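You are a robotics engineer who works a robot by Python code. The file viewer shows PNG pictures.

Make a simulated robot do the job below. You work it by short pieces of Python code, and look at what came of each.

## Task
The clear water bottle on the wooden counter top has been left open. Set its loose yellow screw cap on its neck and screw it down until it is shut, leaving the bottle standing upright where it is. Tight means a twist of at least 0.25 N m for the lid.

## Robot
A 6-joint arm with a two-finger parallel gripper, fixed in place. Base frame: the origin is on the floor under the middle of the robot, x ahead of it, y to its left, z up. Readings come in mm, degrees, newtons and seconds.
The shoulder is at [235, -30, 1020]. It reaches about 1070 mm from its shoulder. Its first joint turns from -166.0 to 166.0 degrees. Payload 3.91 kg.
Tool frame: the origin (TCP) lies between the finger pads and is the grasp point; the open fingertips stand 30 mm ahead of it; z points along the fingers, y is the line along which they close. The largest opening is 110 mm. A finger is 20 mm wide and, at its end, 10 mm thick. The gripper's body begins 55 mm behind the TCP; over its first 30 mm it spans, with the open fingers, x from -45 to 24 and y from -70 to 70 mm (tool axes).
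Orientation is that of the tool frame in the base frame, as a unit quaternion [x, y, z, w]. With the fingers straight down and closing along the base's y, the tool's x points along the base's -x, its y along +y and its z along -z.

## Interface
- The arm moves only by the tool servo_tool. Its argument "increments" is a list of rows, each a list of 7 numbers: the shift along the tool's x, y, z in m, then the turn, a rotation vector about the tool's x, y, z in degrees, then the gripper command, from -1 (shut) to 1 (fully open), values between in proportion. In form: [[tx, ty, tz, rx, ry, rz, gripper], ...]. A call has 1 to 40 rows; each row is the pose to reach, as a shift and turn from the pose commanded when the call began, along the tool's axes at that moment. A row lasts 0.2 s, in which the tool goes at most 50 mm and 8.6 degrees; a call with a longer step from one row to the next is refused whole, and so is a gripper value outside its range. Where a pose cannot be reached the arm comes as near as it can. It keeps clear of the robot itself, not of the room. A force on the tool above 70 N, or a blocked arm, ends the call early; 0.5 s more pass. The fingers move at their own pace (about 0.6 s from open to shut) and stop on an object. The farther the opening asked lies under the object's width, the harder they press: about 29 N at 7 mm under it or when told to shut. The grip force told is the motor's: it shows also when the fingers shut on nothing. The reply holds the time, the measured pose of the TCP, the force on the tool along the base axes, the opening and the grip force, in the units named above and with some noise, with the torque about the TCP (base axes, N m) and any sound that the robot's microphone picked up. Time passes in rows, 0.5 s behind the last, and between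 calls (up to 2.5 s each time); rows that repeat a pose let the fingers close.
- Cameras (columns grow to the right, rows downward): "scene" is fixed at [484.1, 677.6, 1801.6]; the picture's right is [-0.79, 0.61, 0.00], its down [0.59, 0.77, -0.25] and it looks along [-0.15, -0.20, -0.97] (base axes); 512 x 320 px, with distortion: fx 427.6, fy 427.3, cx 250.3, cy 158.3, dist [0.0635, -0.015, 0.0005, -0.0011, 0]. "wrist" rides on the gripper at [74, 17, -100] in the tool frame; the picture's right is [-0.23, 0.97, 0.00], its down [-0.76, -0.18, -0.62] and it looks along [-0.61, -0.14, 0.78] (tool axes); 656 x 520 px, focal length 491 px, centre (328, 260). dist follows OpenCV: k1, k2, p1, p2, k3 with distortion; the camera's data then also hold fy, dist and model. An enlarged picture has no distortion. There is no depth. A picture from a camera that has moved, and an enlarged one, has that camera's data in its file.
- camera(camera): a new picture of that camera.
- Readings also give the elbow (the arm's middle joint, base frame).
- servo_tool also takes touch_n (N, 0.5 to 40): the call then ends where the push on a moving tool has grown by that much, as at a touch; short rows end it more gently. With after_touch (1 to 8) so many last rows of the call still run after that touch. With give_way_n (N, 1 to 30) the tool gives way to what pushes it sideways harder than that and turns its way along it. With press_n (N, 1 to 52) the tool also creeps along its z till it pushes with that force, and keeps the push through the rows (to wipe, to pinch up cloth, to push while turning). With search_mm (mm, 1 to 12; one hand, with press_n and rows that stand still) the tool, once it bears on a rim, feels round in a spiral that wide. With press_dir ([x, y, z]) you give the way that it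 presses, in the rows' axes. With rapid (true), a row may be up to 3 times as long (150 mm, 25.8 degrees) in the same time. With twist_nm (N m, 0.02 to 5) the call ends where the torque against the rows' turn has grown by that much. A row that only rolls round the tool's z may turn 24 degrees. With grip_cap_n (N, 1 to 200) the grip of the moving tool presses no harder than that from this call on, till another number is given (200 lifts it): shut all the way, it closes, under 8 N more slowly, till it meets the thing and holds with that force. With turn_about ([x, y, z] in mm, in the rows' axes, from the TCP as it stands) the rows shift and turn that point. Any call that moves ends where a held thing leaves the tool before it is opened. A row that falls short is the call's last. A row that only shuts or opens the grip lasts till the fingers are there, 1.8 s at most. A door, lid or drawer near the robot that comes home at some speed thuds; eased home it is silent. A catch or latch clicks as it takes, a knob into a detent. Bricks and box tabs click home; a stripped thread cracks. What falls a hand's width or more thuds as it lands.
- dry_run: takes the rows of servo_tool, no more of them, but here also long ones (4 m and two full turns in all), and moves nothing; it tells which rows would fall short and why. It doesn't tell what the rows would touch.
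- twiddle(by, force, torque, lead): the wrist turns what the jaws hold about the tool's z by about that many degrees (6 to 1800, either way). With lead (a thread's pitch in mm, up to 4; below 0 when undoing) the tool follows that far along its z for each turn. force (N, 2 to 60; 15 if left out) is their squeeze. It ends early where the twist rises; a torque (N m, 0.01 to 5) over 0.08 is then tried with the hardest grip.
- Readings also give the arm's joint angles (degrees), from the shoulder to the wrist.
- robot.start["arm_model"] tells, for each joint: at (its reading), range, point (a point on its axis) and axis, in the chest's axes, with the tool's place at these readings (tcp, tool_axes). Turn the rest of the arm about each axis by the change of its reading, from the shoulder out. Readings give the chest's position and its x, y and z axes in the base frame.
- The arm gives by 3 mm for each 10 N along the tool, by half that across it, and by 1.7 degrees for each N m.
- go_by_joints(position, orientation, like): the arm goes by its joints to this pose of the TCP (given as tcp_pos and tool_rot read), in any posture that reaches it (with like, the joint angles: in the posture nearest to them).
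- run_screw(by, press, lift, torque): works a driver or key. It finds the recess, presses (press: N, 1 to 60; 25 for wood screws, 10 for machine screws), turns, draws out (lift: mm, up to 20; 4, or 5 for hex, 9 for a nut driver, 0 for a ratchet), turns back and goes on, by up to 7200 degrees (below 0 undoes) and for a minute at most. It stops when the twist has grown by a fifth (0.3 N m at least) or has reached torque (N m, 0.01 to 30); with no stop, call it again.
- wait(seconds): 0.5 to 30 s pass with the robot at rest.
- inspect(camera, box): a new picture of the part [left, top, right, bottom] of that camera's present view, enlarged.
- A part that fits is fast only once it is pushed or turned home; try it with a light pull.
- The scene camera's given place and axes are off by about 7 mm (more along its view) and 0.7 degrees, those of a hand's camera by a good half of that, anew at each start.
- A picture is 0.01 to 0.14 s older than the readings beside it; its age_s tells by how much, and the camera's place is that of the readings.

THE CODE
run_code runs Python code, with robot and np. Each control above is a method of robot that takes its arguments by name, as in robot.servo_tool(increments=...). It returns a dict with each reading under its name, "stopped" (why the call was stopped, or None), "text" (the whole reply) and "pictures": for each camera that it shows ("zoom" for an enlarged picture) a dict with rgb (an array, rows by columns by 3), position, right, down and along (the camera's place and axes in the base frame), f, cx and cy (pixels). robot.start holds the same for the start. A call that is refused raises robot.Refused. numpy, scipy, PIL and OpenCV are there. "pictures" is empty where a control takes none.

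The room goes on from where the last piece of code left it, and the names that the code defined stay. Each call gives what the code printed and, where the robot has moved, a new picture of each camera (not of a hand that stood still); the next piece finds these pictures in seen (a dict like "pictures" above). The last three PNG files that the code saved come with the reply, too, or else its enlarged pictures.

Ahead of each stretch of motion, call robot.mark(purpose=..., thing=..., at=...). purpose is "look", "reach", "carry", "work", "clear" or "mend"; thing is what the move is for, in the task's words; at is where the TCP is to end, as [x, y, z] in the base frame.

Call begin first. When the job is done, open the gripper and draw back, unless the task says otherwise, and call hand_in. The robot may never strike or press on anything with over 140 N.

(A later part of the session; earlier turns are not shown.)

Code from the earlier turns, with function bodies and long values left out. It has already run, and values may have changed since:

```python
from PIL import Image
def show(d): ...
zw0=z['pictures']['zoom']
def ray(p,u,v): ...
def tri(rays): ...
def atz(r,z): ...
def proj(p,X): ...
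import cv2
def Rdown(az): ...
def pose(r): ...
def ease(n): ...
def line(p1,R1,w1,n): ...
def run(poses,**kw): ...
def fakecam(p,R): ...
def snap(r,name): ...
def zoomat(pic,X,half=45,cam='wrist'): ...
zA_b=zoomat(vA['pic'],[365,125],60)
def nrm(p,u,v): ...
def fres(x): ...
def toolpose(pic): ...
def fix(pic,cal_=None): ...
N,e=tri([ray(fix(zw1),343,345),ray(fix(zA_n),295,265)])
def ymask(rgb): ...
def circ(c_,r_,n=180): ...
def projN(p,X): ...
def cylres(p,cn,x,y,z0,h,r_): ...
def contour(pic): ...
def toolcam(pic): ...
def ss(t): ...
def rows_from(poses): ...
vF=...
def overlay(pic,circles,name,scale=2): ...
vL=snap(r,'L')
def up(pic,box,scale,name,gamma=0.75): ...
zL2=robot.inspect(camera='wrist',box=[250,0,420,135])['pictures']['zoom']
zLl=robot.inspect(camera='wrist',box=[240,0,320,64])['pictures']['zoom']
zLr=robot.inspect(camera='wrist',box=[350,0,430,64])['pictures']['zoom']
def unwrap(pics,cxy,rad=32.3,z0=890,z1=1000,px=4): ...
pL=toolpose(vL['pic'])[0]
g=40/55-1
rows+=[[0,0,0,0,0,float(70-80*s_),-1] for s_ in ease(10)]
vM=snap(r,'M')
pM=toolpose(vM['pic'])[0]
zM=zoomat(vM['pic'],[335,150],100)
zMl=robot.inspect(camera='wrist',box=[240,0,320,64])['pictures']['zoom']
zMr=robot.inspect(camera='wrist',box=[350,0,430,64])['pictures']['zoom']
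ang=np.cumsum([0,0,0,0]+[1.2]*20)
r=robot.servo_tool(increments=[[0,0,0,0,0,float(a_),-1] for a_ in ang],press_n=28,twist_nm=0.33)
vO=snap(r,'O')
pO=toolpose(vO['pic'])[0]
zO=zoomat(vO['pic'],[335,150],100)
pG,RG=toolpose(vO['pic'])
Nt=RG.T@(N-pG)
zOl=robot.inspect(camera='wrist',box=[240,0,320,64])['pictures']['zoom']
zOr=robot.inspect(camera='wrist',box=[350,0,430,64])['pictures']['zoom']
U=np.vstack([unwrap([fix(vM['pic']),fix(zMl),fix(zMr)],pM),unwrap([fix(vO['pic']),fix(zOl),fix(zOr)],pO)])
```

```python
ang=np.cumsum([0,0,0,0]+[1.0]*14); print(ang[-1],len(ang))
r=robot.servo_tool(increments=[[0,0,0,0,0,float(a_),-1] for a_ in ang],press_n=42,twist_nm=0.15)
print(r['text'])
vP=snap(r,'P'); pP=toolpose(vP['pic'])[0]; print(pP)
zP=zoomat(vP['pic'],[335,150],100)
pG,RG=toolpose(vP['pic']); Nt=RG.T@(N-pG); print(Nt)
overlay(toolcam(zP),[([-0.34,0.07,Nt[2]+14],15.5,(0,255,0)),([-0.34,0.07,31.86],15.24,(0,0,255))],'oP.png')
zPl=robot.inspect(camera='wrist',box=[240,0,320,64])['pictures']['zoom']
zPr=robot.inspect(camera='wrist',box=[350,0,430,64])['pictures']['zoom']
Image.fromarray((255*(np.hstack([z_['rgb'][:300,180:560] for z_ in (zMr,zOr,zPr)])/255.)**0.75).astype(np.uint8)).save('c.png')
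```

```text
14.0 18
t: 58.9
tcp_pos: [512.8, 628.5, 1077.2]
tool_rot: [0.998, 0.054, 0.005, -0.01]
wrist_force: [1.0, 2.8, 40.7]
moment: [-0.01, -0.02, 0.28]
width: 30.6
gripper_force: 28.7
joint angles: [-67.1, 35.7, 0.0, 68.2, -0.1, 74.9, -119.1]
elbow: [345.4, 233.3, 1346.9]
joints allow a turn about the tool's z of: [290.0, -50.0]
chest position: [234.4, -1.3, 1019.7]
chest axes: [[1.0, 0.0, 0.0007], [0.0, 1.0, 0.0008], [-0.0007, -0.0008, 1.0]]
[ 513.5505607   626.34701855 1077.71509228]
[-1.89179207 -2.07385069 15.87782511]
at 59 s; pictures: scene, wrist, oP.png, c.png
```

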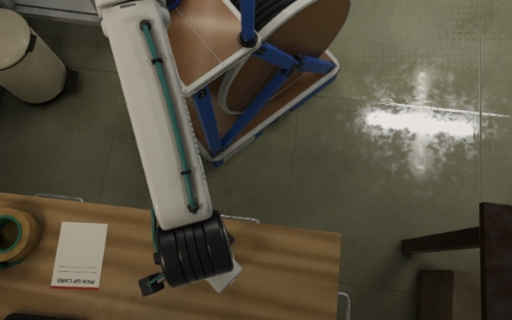

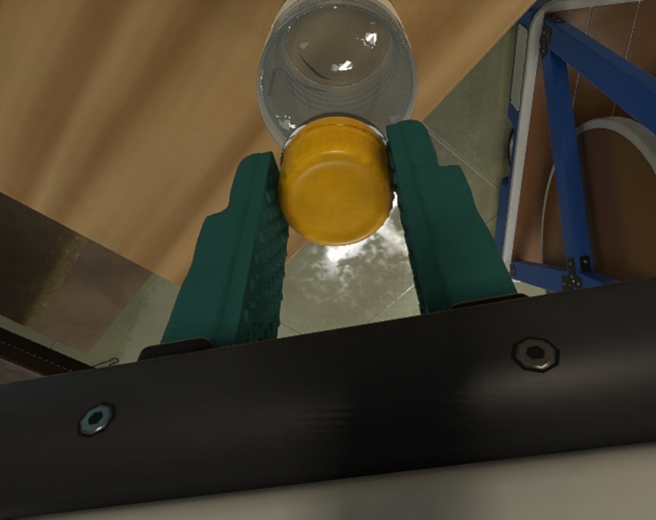

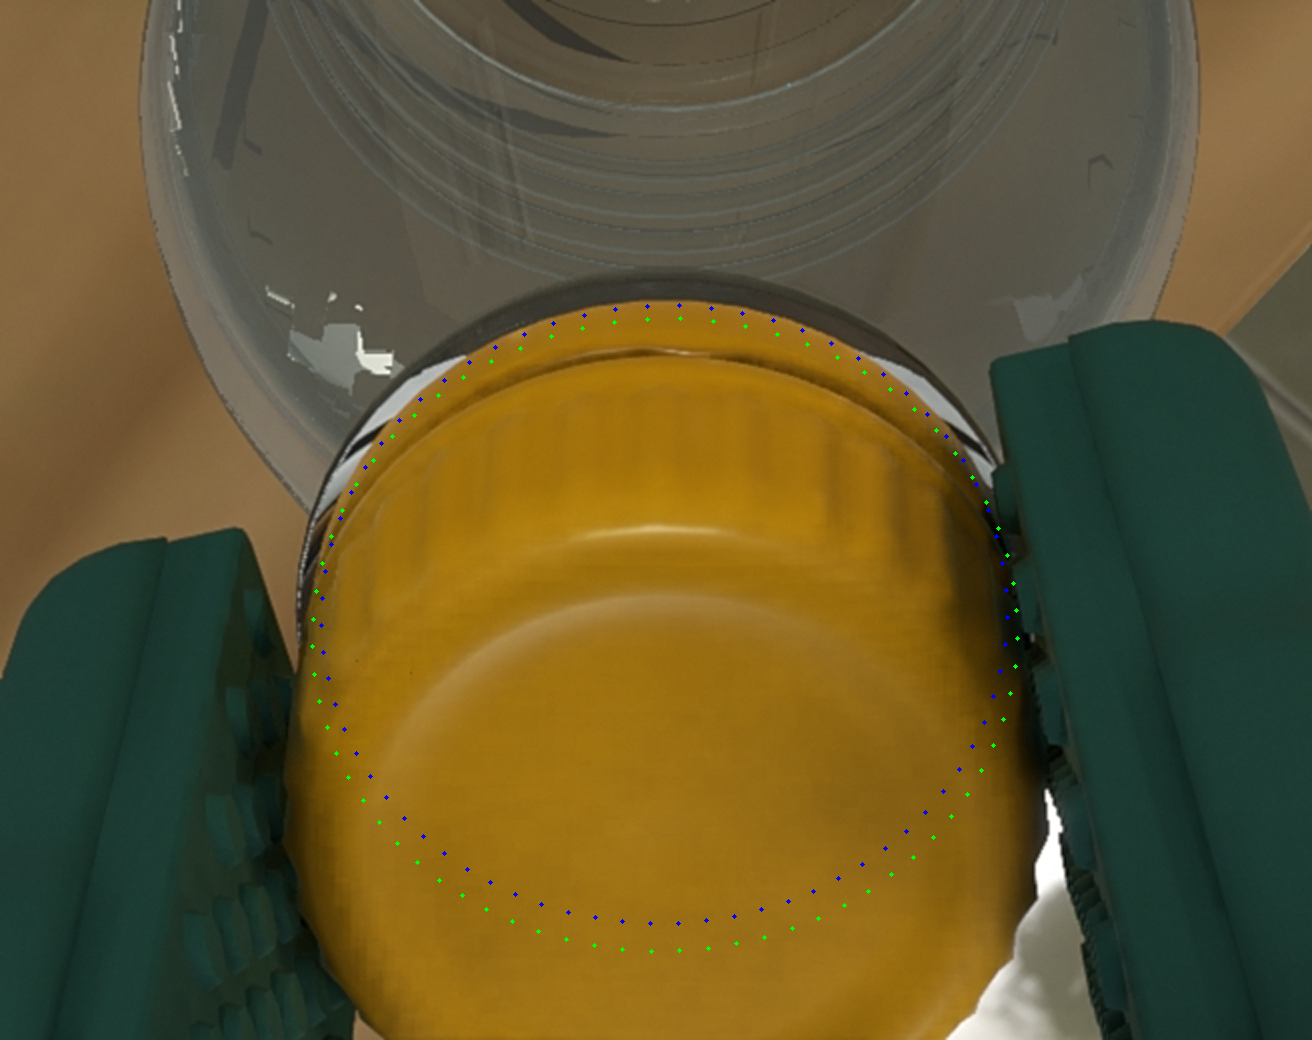

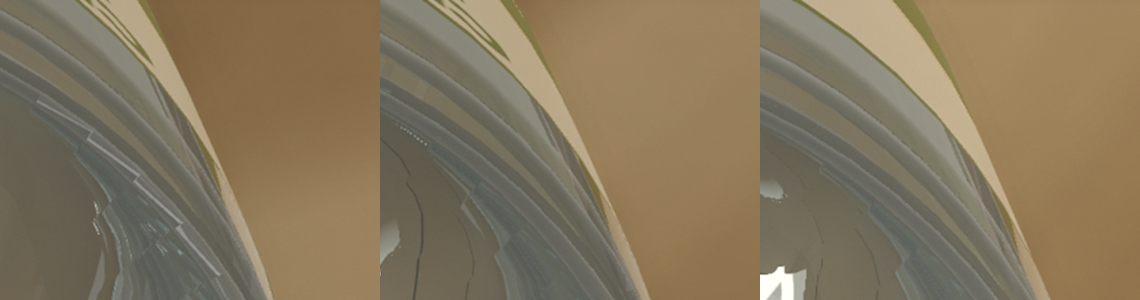

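```python
def capunwrap(pic,cx,cy,zb,rad=15.2):
    p_=toolcam(pic)
    A,Z=np.meshgrid(np.radians(np.arange(-75,75,0.125)),np.arange(zb+7,zb-14,-0.125))
    X=np.stack([cx+rad*np.cos(A),cy+rad*np.sin(A),Z],-1).reshape(-1,3)
    P=projN(p_,X)
    return cv2.remap(pic['rgb'],P[:,0].reshape(A.shape).astype(np.float32),P[:,1].reshape(A.shape).astype(np.float32),cv2.INTER_CUBIC)
outs=[capunwrap(zM,0.5,0.07,31.2),capunwrap(zO,0.6,0.07,30.6),capunwrap(zP,0.7,0.07,24.0)]
res=[]
for o in outs:
    gch=o[...,:2].astype(float).mean(-1); hp=gch-cv2.GaussianBlur(gch,(0,0),sigmaX=40,sigmaY=1)
    res.append(np.clip(128+12*cv2.GaussianBlur(hp,(0,0),2),0,255).astype(np.uint8))
Image.fromarray(np.vstack(outs)).save('a.png'); Image.fromarray(np.vstack(res)).save('b.png')
for o in outs:
    prof=o[85:125,:,:2].astype(float).mean((0,2)); prof-=cv2.GaussianBlur(prof[None],(0,0),sigmaX=50)[0]
    a_=np.arange(-75,75,0.125); sel_=(a_>-55)&(a_<55)
    best=max(range(20,60),key=lambda n_:abs((prof*np.exp(-1j*n_*np.radians(a_)))[sel_].sum()))
    print(best,[ (n_,round(np.degrees(np.angle((prof*np.exp(-1j*n_*np.radians(a_)))[sel_].sum()))/n_,1)) for n_ in (28,30,32)])
U=np.vstack([unwrap([fix(vO['pic']),fix(zOl),fix(zOr)],pO),unwrap([fix(vP['pic']),fix(zPl),fix(zPr)],pP)])
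Image.fromarray((255*(np.roll(U,400,1)[:,:800]/255.)**0.75).astype(np.uint8)).save('c.png')
```

```text
30 [(28, np.float64(-4.5)), (30, np.float64(-4.3)), (32, np.float64(-3.6))]
34 [(28, np.float64(-4.4)), (30, np.float64(-5.1)), (32, np.float64(-1.5))]
34 [(28, np.float64(-6.0)), (30, np.float64(4.9)), (32, np.float64(0.1))]
at 59 s; pictures: a.png, b.png, c.png
```

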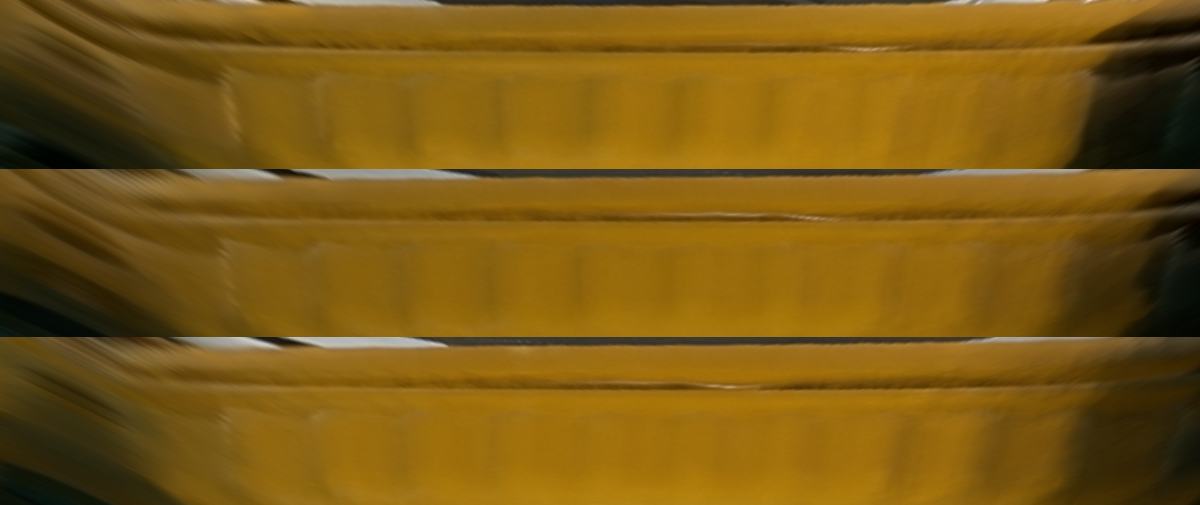

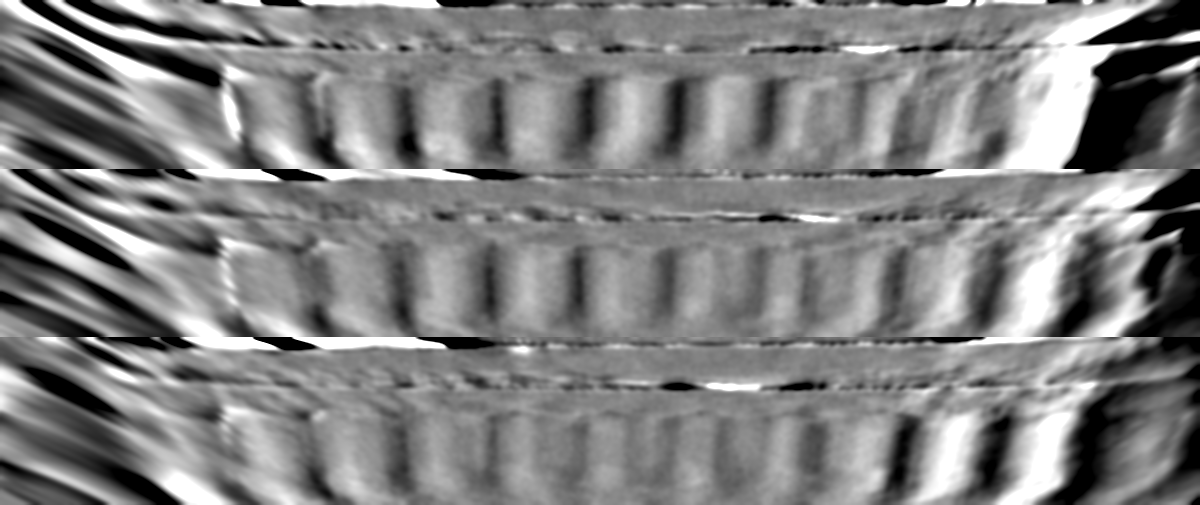

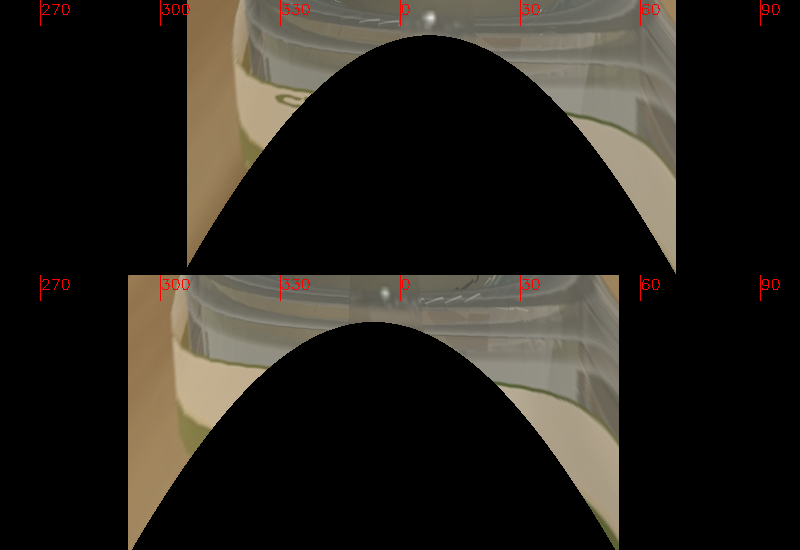

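```python
for i in range(3):
    r=robot.wait(seconds=0.5); print(r['t'],r['tcp_pos'],r['wrist_force'],r.get('mean force'),r['moment'],r['width'])
zq=robot.inspect(camera='wrist',box=[268,100,408,211])['pictures']['zoom']
up(zq,(0,0,656,520),2,'a.png')
```

```text
59.4 [512.9, 628.6, 1077.1] [-1.0, 1.9, 39.9] [-0.16, 1.17, 40.85] [0.0, -0.03, 0.22] 30.7
59.9 [512.9, 628.6, 1077.1] [0.6, 1.9, 40.5] [-0.18, 1.81, 41.11] [0.02, -0.12, 0.21] 30.7
60.4 [512.9, 628.6, 1077.1] [-0.3, 1.2, 41.0] [-0.66, 1.53, 40.76] [0.02, -0.07, 0.18] 30.7
at 60 s; pictures: scene, wrist, a.png
```

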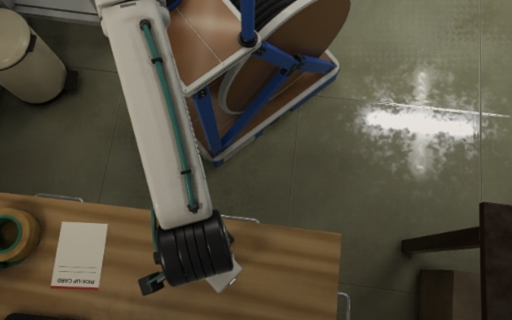

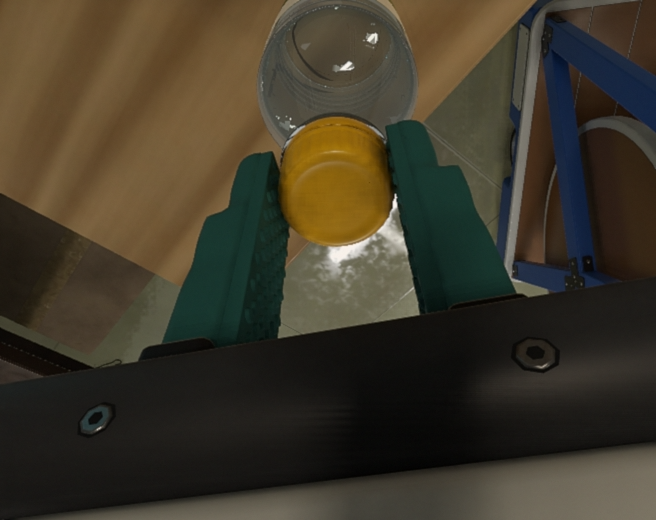

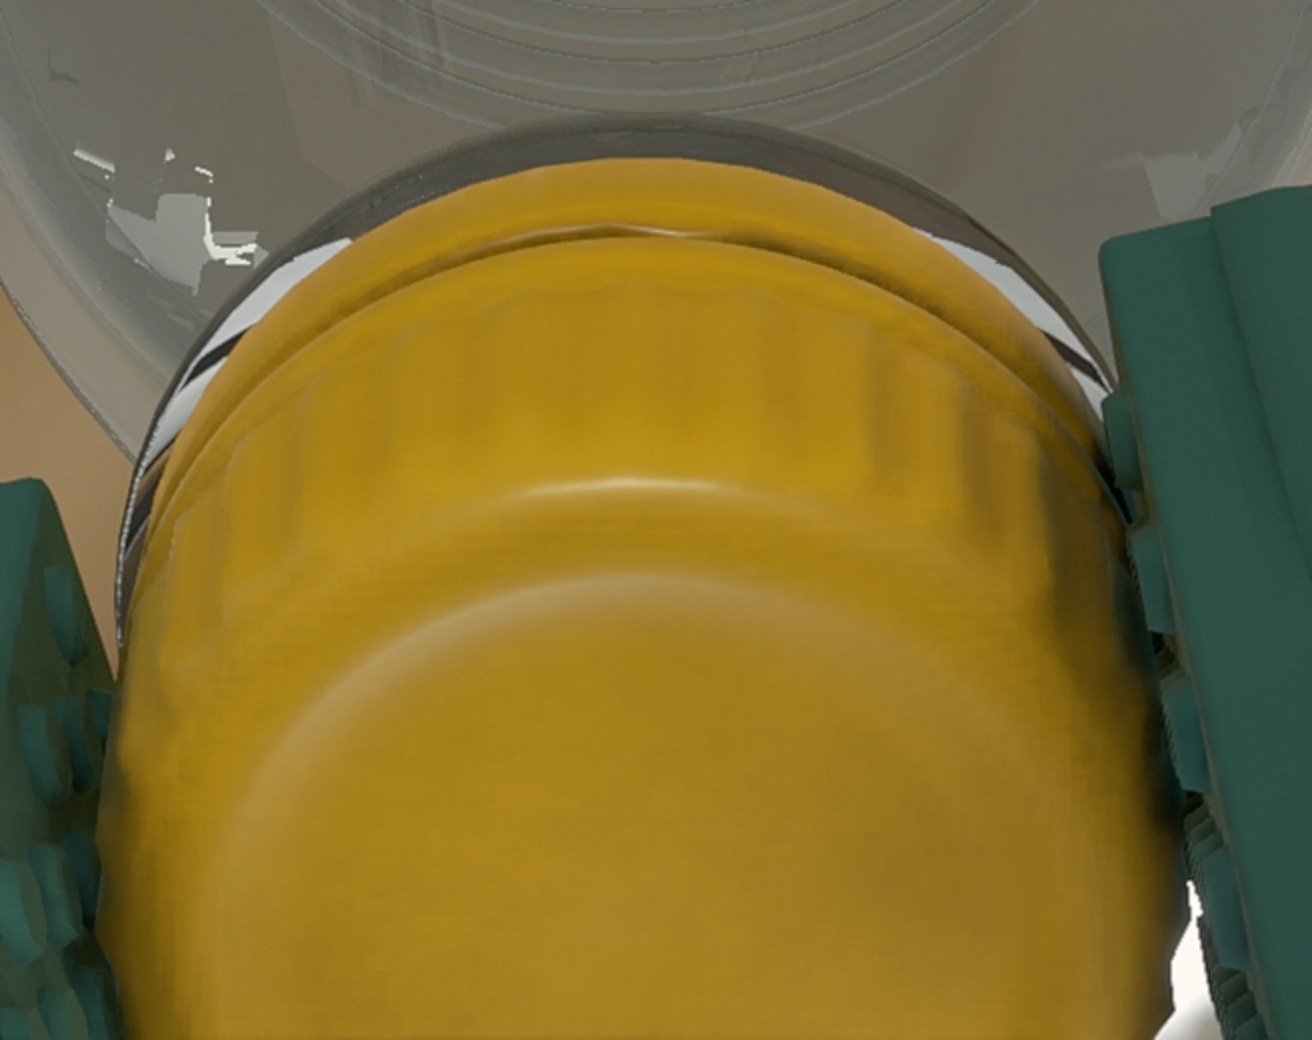

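```python
robot.mark(purpose='mend',thing='yellow screw cap',at=[514.5,627.5,1086])
rows=[[0,0,-z_/1000,0,0,float(a_),-1] for z_,a_ in ((3,0),(8,0),(12,0),(13.3,0),(13.3,-3),(13.3,-9),(13.3,-15),(13.3,-18))]
r=robot.servo_tool(increments=rows); print(r['text'])
vQ=snap(r,'Q'); pQ=toolpose(vQ['pic'])[0]; print(pQ)
zQ=zoomat(vQ['pic'],[335,150],100)
```

```text
t: 62.2
tcp_pos: [513.0, 629.0, 1077.1]
tool_rot: [0.979, 0.202, 0.005, -0.008]
wrist_force: [-1.2, 2.0, 14.0]
moment: [0.21, 0.08, -0.12]
width: 30.7
gripper_force: 29.5
joint angles: [-67.1, 35.7, 0.0, 68.1, 0.1, 75.2, -136.2]
elbow: [345.4, 233.3, 1346.9]
joints allow a turn about the tool's z of: [300.0, -30.0]
chest position: [235.2, 0.4, 1019.6]
chest axes: [[1.0, 0.0001, 0.0001], [-0.0001, 1.0, 0.0001], [-0.0001, -0.0001, 1.0]]
[ 513.55951336  628.85725222 1078.67416328]
at 62 s; pictures: scene, wrist, 100_zoom.png
```

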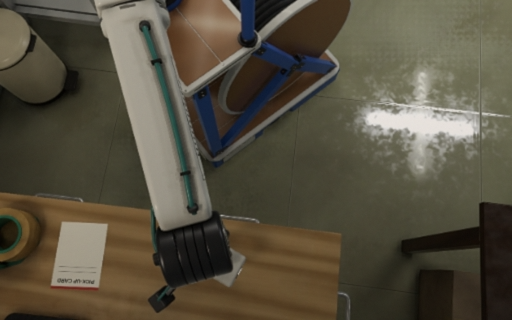

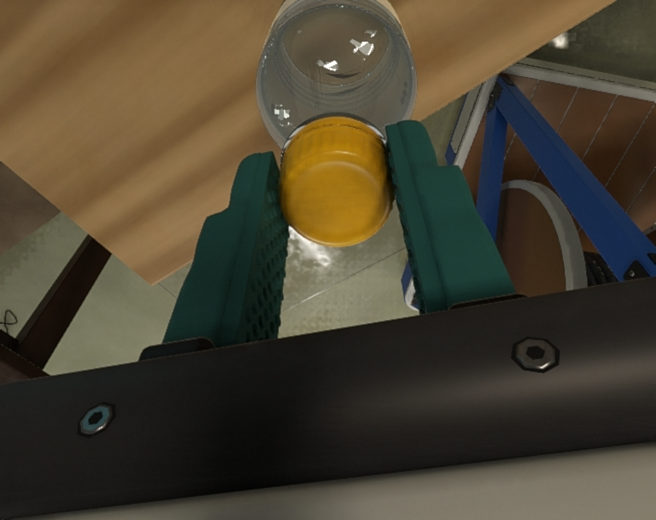

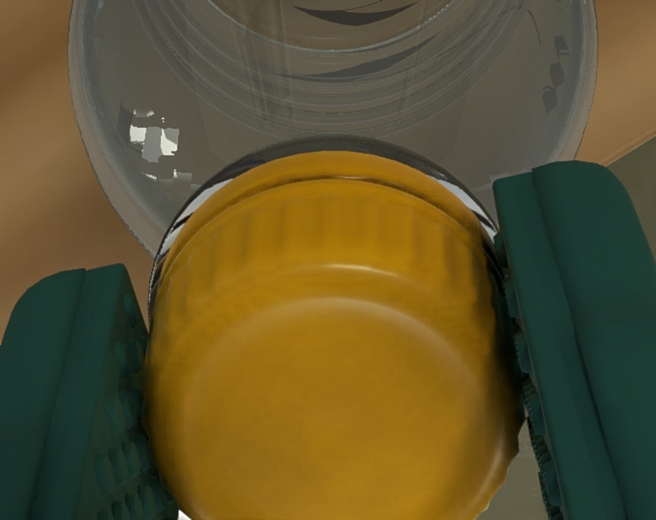

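```python
g=40/55-1
rows=[[0,0,-0.004,0,0,0,-1],[0,0,-0.007,0,0,0,-1],[0,0,-0.007,0,0,0,g],[0,0,-0.007,0,0,0,g],[0,0,-0.012,0,0,0,g],[0,0,-0.0158,0,0,0,g]]
r=robot.servo_tool(increments=rows); print(r['text'])
vR=snap(r,'R'); pR=toolpose(vR['pic'])[0]; print(pR)
zR=zoomat(vR['pic'],[335,150],100)
zR2=zoomat(vR['pic'],[335,172],100)
overlay(toolcam(zR2),[([-0.34,0.07,31.86],15.24,(0,0,255)),([-0.34,0.07,31.86-11.38],15.24,(255,0,0))],'oR.png')
zRl=robot.inspect(camera='wrist',box=[240,0,320,64])['pictures']['zoom']
zRr=robot.inspect(camera='wrist',box=[350,0,430,64])['pictures']['zoom']
U=np.vstack([unwrap([fix(vM['pic']),fix(zMl),fix(zMr)],pM),unwrap([fix(vR['pic']),fix(zRl),fix(zRr)],pR)])
Image.fromarray((255*(np.roll(U,400,1)[:,:800]/255.)**0.75).astype(np.uint8)).save('c.png')
```

```text
t: 64.7
tcp_pos: [515.1, 627.8, 1085.6]
tool_rot: [0.979, 0.205, 0.004, -0.001]
wrist_force: [1.1, -0.6, -0.5]
moment: [-0.01, 0.02, -0.03]
width: 40.5
gripper_force: 0.1
joint angles: [-67.1, 35.9, 0.0, 66.8, -0.3, 77.1, -136.5]
elbow: [345.4, 230.6, 1344.5]
joints allow a turn about the tool's z of: [300.0, -30.0]
chest position: [235.4, 0.7, 1019.5]
chest axes: [[1.0, 0.0, -0.0001], [0.0, 1.0, -0.0001], [0.0001, 0.0001, 1.0]]
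[ 513.99228804  628.05908604 1084.50599096]
at 65 s; pictures: scene, wrist, oR.png, c.png
```

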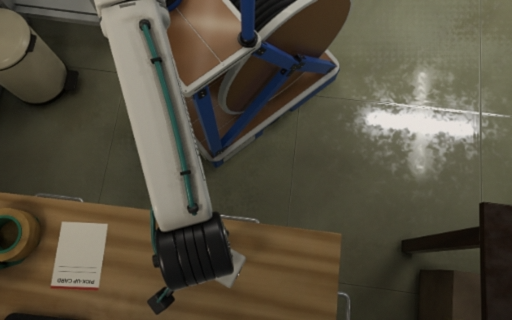

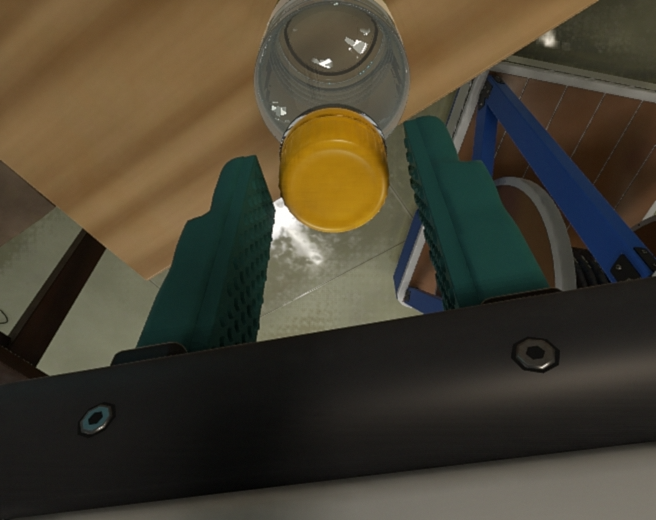

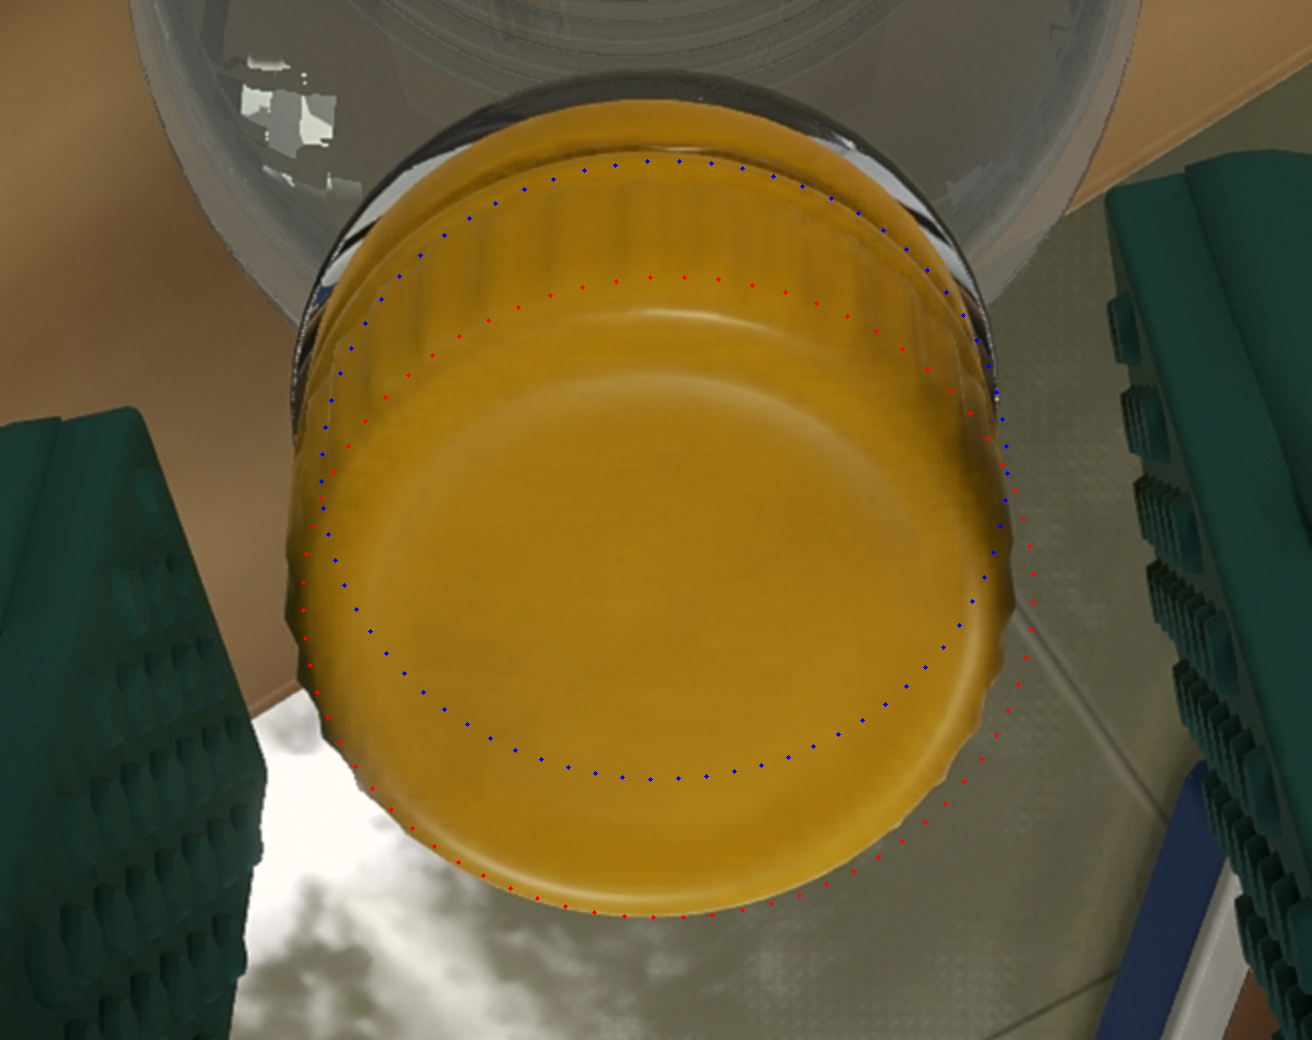

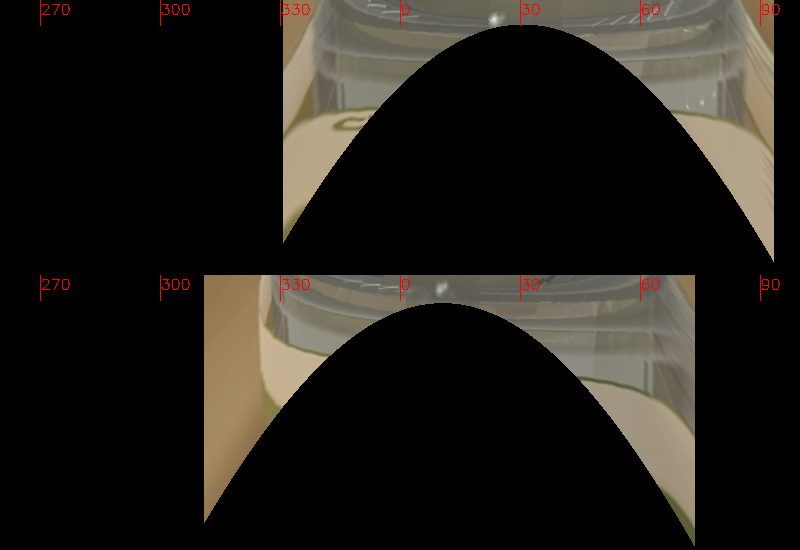

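```python
robot.mark(purpose='work',thing='yellow screw cap',at=[514,628,1085])
d=[0.0001,-0.0008]
rows=[[*d,-0.0005,0,0,0,g],[*d,-0.0005,0,0,0,-1],[*d,-0.0005,0,0,0,-1]]+[[*d,-0.0005+0.0172*float(s_),0,0,0,-1] for s_ in ease(7)]
r=robot.servo_tool(increments=rows); print(r['text'])
vS=snap(r,'S'); pS=toolpose(vS['pic'])[0]; print(pS)
zS=zoomat(vS['pic'],[335,150],100)
zS6=robot.inspect(camera='wrist',box=[276,100,398,197])['pictures']['zoom']
zSl=robot.inspect(camera='wrist',box=[240,0,320,64])['pictures']['zoom']
zSr=robot.inspect(camera='wrist',box=[350,0,430,64])['pictures']['zoom']
overlay(toolcam(zS),[([-0.34,0.07,31.86],15.24,(0,0,255))],'oS.png')
```

```text
t: 67.5
tcp_pos: [513.9, 628.1, 1084.4]
tool_rot: [0.979, 0.205, 0.004, -0.003]
wrist_force: [-1.7, -3.2, 33.6]
moment: [-0.21, 0.1, 0.02]
width: 30.3
gripper_force: 29.0
joint angles: [-67.2, 36.0, 0.0, 66.7, -0.3, 76.8, -136.4]
elbow: [346.6, 232.9, 1344.1]
joints allow a turn about the tool's z of: [300.0, -30.0]
chest position: [233.0, 0.8, 1021.6]
chest axes: [[1.0, 0.0, 0.0006], [0.0, 1.0, 0.0008], [-0.0006, -0.0008, 1.0]]
[ 513.00733241  628.57308309 1085.27914378]
at 68 s; pictures: scene, wrist, oS.png
```

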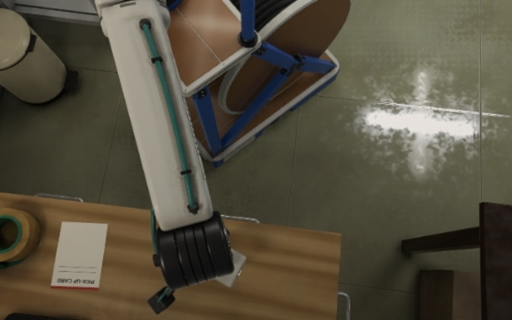

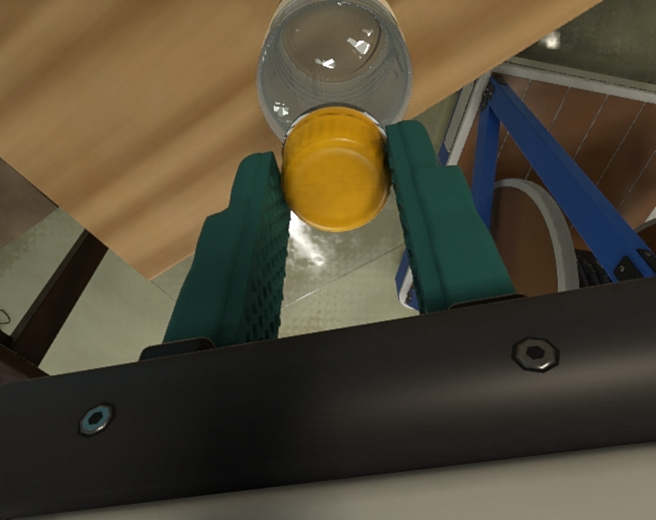

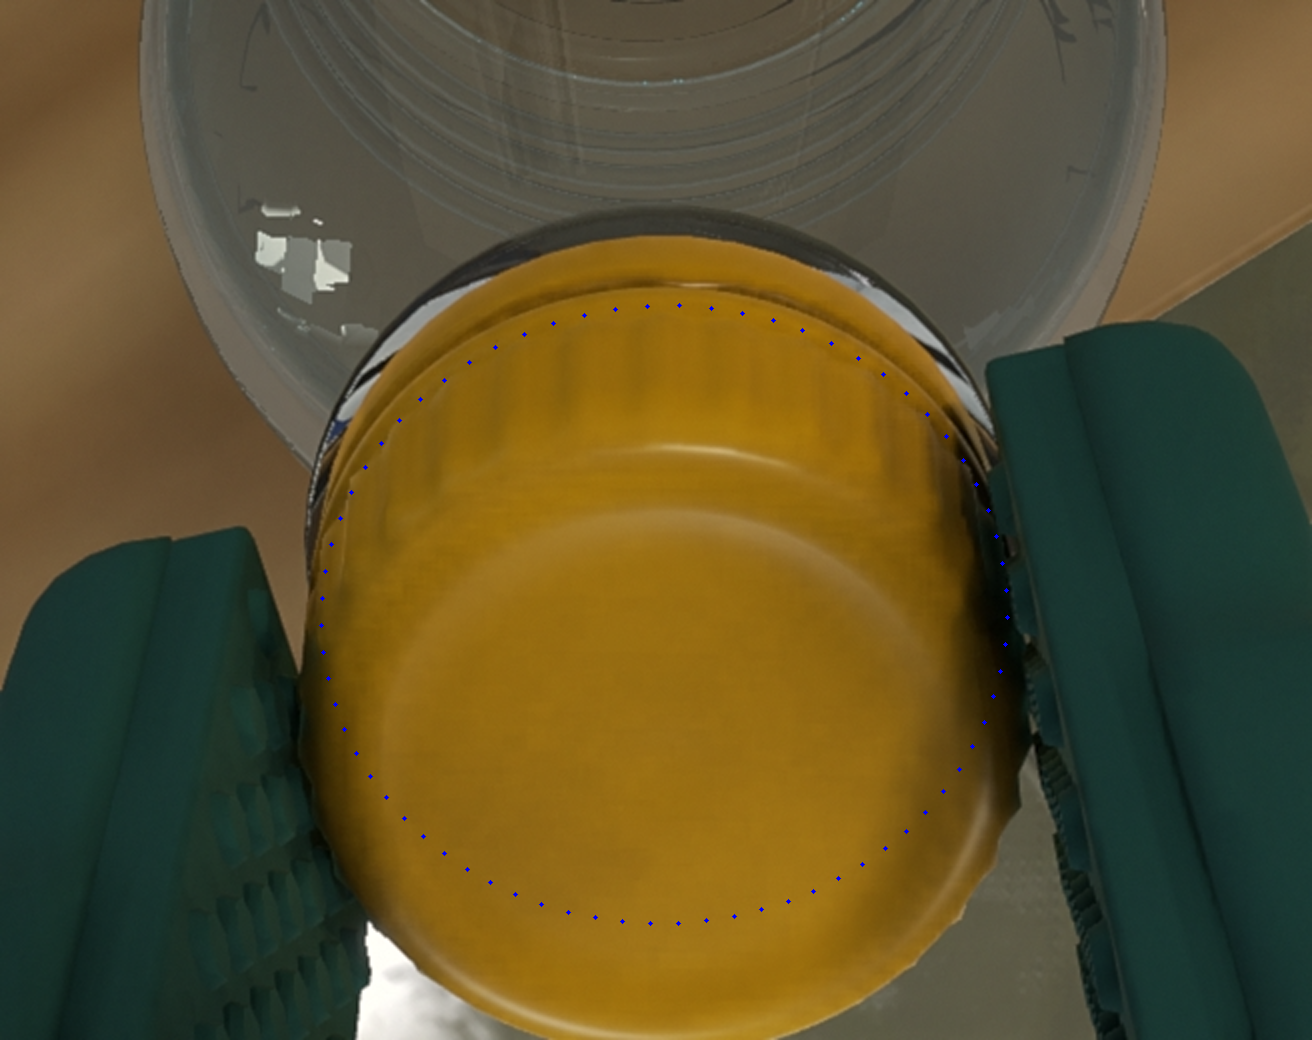

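```python
rows=[[0,0,0.0012*min(1,k/2),0,0,1.5*k,-1] for k in range(1,9)]
r=robot.servo_tool(increments=rows,twist_nm=0.42); print(r['text'])
vT=snap(r,'T'); pT=toolpose(vT['pic'])[0]; print(pT)
zT=zoomat(vT['pic'],[335,150],100)
zT6=robot.inspect(camera='wrist',box=[276,100,398,197])['pictures']['zoom']
zTl=robot.inspect(camera='wrist',box=[240,0,320,64])['pictures']['zoom']
zTr=robot.inspect(camera='wrist',box=[350,0,430,64])['pictures']['zoom']
overlay(toolcam(zT),[([-0.34,0.07,31.86],15.24,(0,0,255))],'oT.png')
Image.fromarray((255*(np.vstack([np.hstack([a_['rgb'][:260],b_['rgb'][:260]]) for a_,b_ in ((zSl,zSr),(zTl,zTr))])/255.)**0.75).astype(np.uint8)).save('c.png')
```

```text
t: 70.8
tcp_pos: [514.1, 628.4, 1083.9]
tool_rot: [0.994, 0.108, 0.004, -0.006]
wrist_force: [-0.2, -0.6, 35.3]
moment: [-0.03, -0.08, 0.24]
width: 30.3
gripper_force: 28.7
joint angles: [-67.1, 35.9, 0.0, 67.0, -0.2, 76.4, -125.2]
elbow: [347.2, 231.0, 1342.8]
joints allow a turn about the tool's z of: [290.0, -40.0]
chest position: [233.0, 0.9, 1021.6]
chest axes: [[1.0, 0.0001, 0.0006], [-0.0001, 1.0, 0.0007], [-0.0006, -0.0007, 1.0]]
[ 513.00322492  628.08042327 1084.8195071 ]
at 71 s; pictures: scene, wrist, oT.png, c.png
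```

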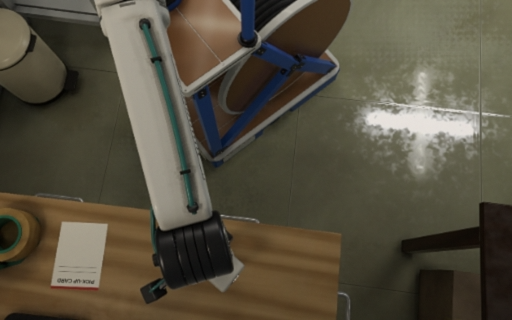

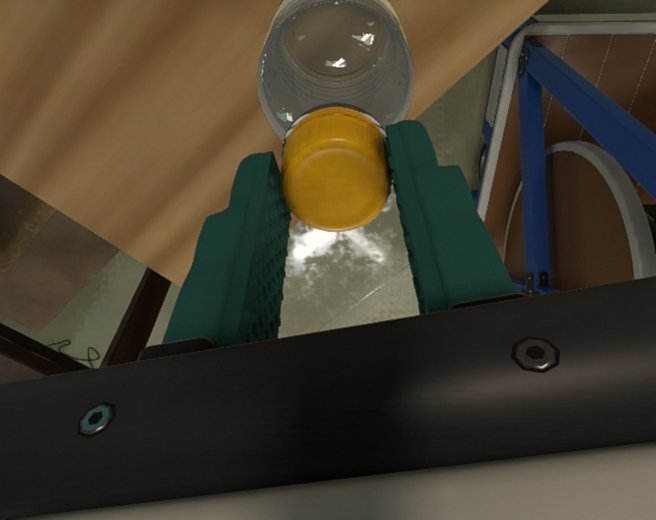

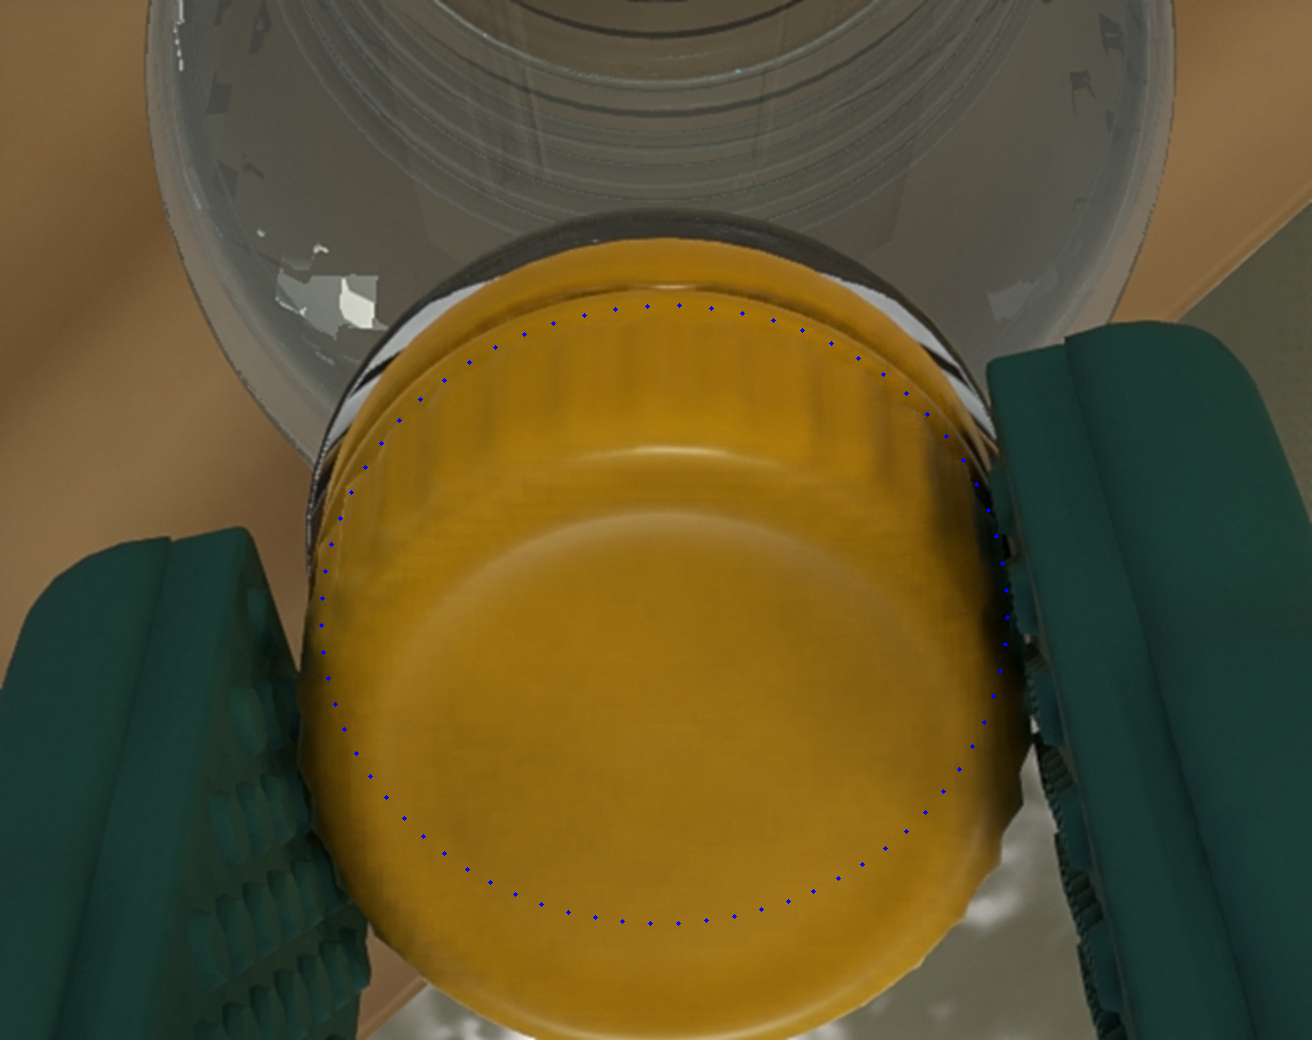

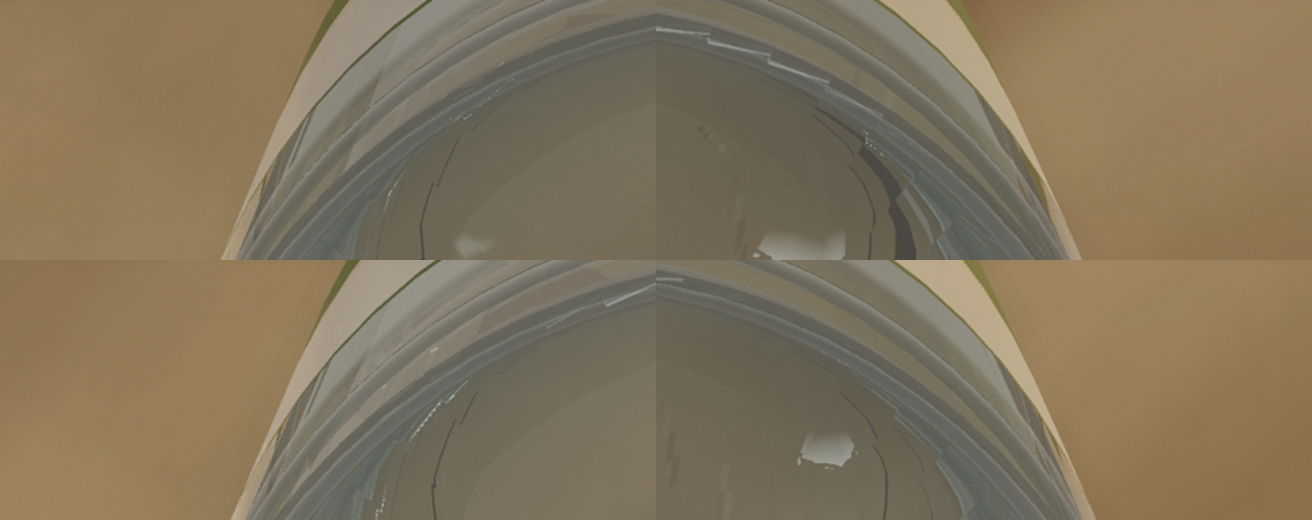

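```python
rows=[[0,0,0.0012,0,0,0,-1],[0,0,0.0023,0,0,0,-1]]+[[0,0,0.0023,0,0,1.25*k,-1] for k in range(1,9)]
r=robot.servo_tool(increments=rows,twist_nm=0.3); print(r['text'])
for i in range(2):
    r2=robot.wait(seconds=0.5); print(r2['t'],r2['tcp_pos'],r2.get('mean force'),r2['moment'],r2['width'])
vU=snap(r,'U'); pU=toolpose(vU['pic'])[0]; print(pU)
zU=zoomat(vU['pic'],[335,150],100)
zU6=robot.inspect(camera='wrist',box=[276,100,398,197])['pictures']['zoom']
zUl=robot.inspect(camera='wrist',box=[240,0,320,64])['pictures']['zoom']
zUr=robot.inspect(camera='wrist',box=[350,0,430,64])['pictures']['zoom']
overlay(toolcam(zU),[([-0.34,0.07,31.86],15.24,(0,0,255))],'oU.png')
Image.fromarray((255*(np.vstack([np.hstack([a_['rgb'][:260],b_['rgb'][:260]]) for a_,b_ in ((zSl,zSr),(zTl,zTr),(zUl,zUr))])/255.)**0.75).astype(np.uint8)).save('c.png')
```

```text
t: 73.0
tcp_pos: [514.0, 629.7, 1084.0]
tool_rot: [1.0, 0.021, 0.006, -0.005]
wrist_force: [0.4, -1.2, 36.9]
moment: [-0.05, -0.01, 0.38]
width: 30.5
gripper_force: 28.8
joint angles: [-67.1, 35.9, 0.0, 67.1, -0.3, 76.1, -115.3]
elbow: [347.2, 231.0, 1342.8]
joints allow a turn about the tool's z of: [280.0, -50.0]
chest position: [233.0, 0.8, 1021.6]
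chest axes: [[1.0, -0.0001, 0.0006], [0.0001, 1.0, 0.0008], [-0.0006, -0.0008, 1.0]]
73.5 [513.9, 629.7, 1084.0] [-0.15, -1.13, 36.85] [-0.16, -0.07, 0.25] 30.5
74.0 [513.9, 629.7, 1084.0] [0.05, -1.58, 37.02] [-0.15, -0.11, 0.17] 30.5
[ 514.03210264  628.93340536 1084.25272877]
at 74 s; pictures: scene, wrist, oU.png, c.png
```

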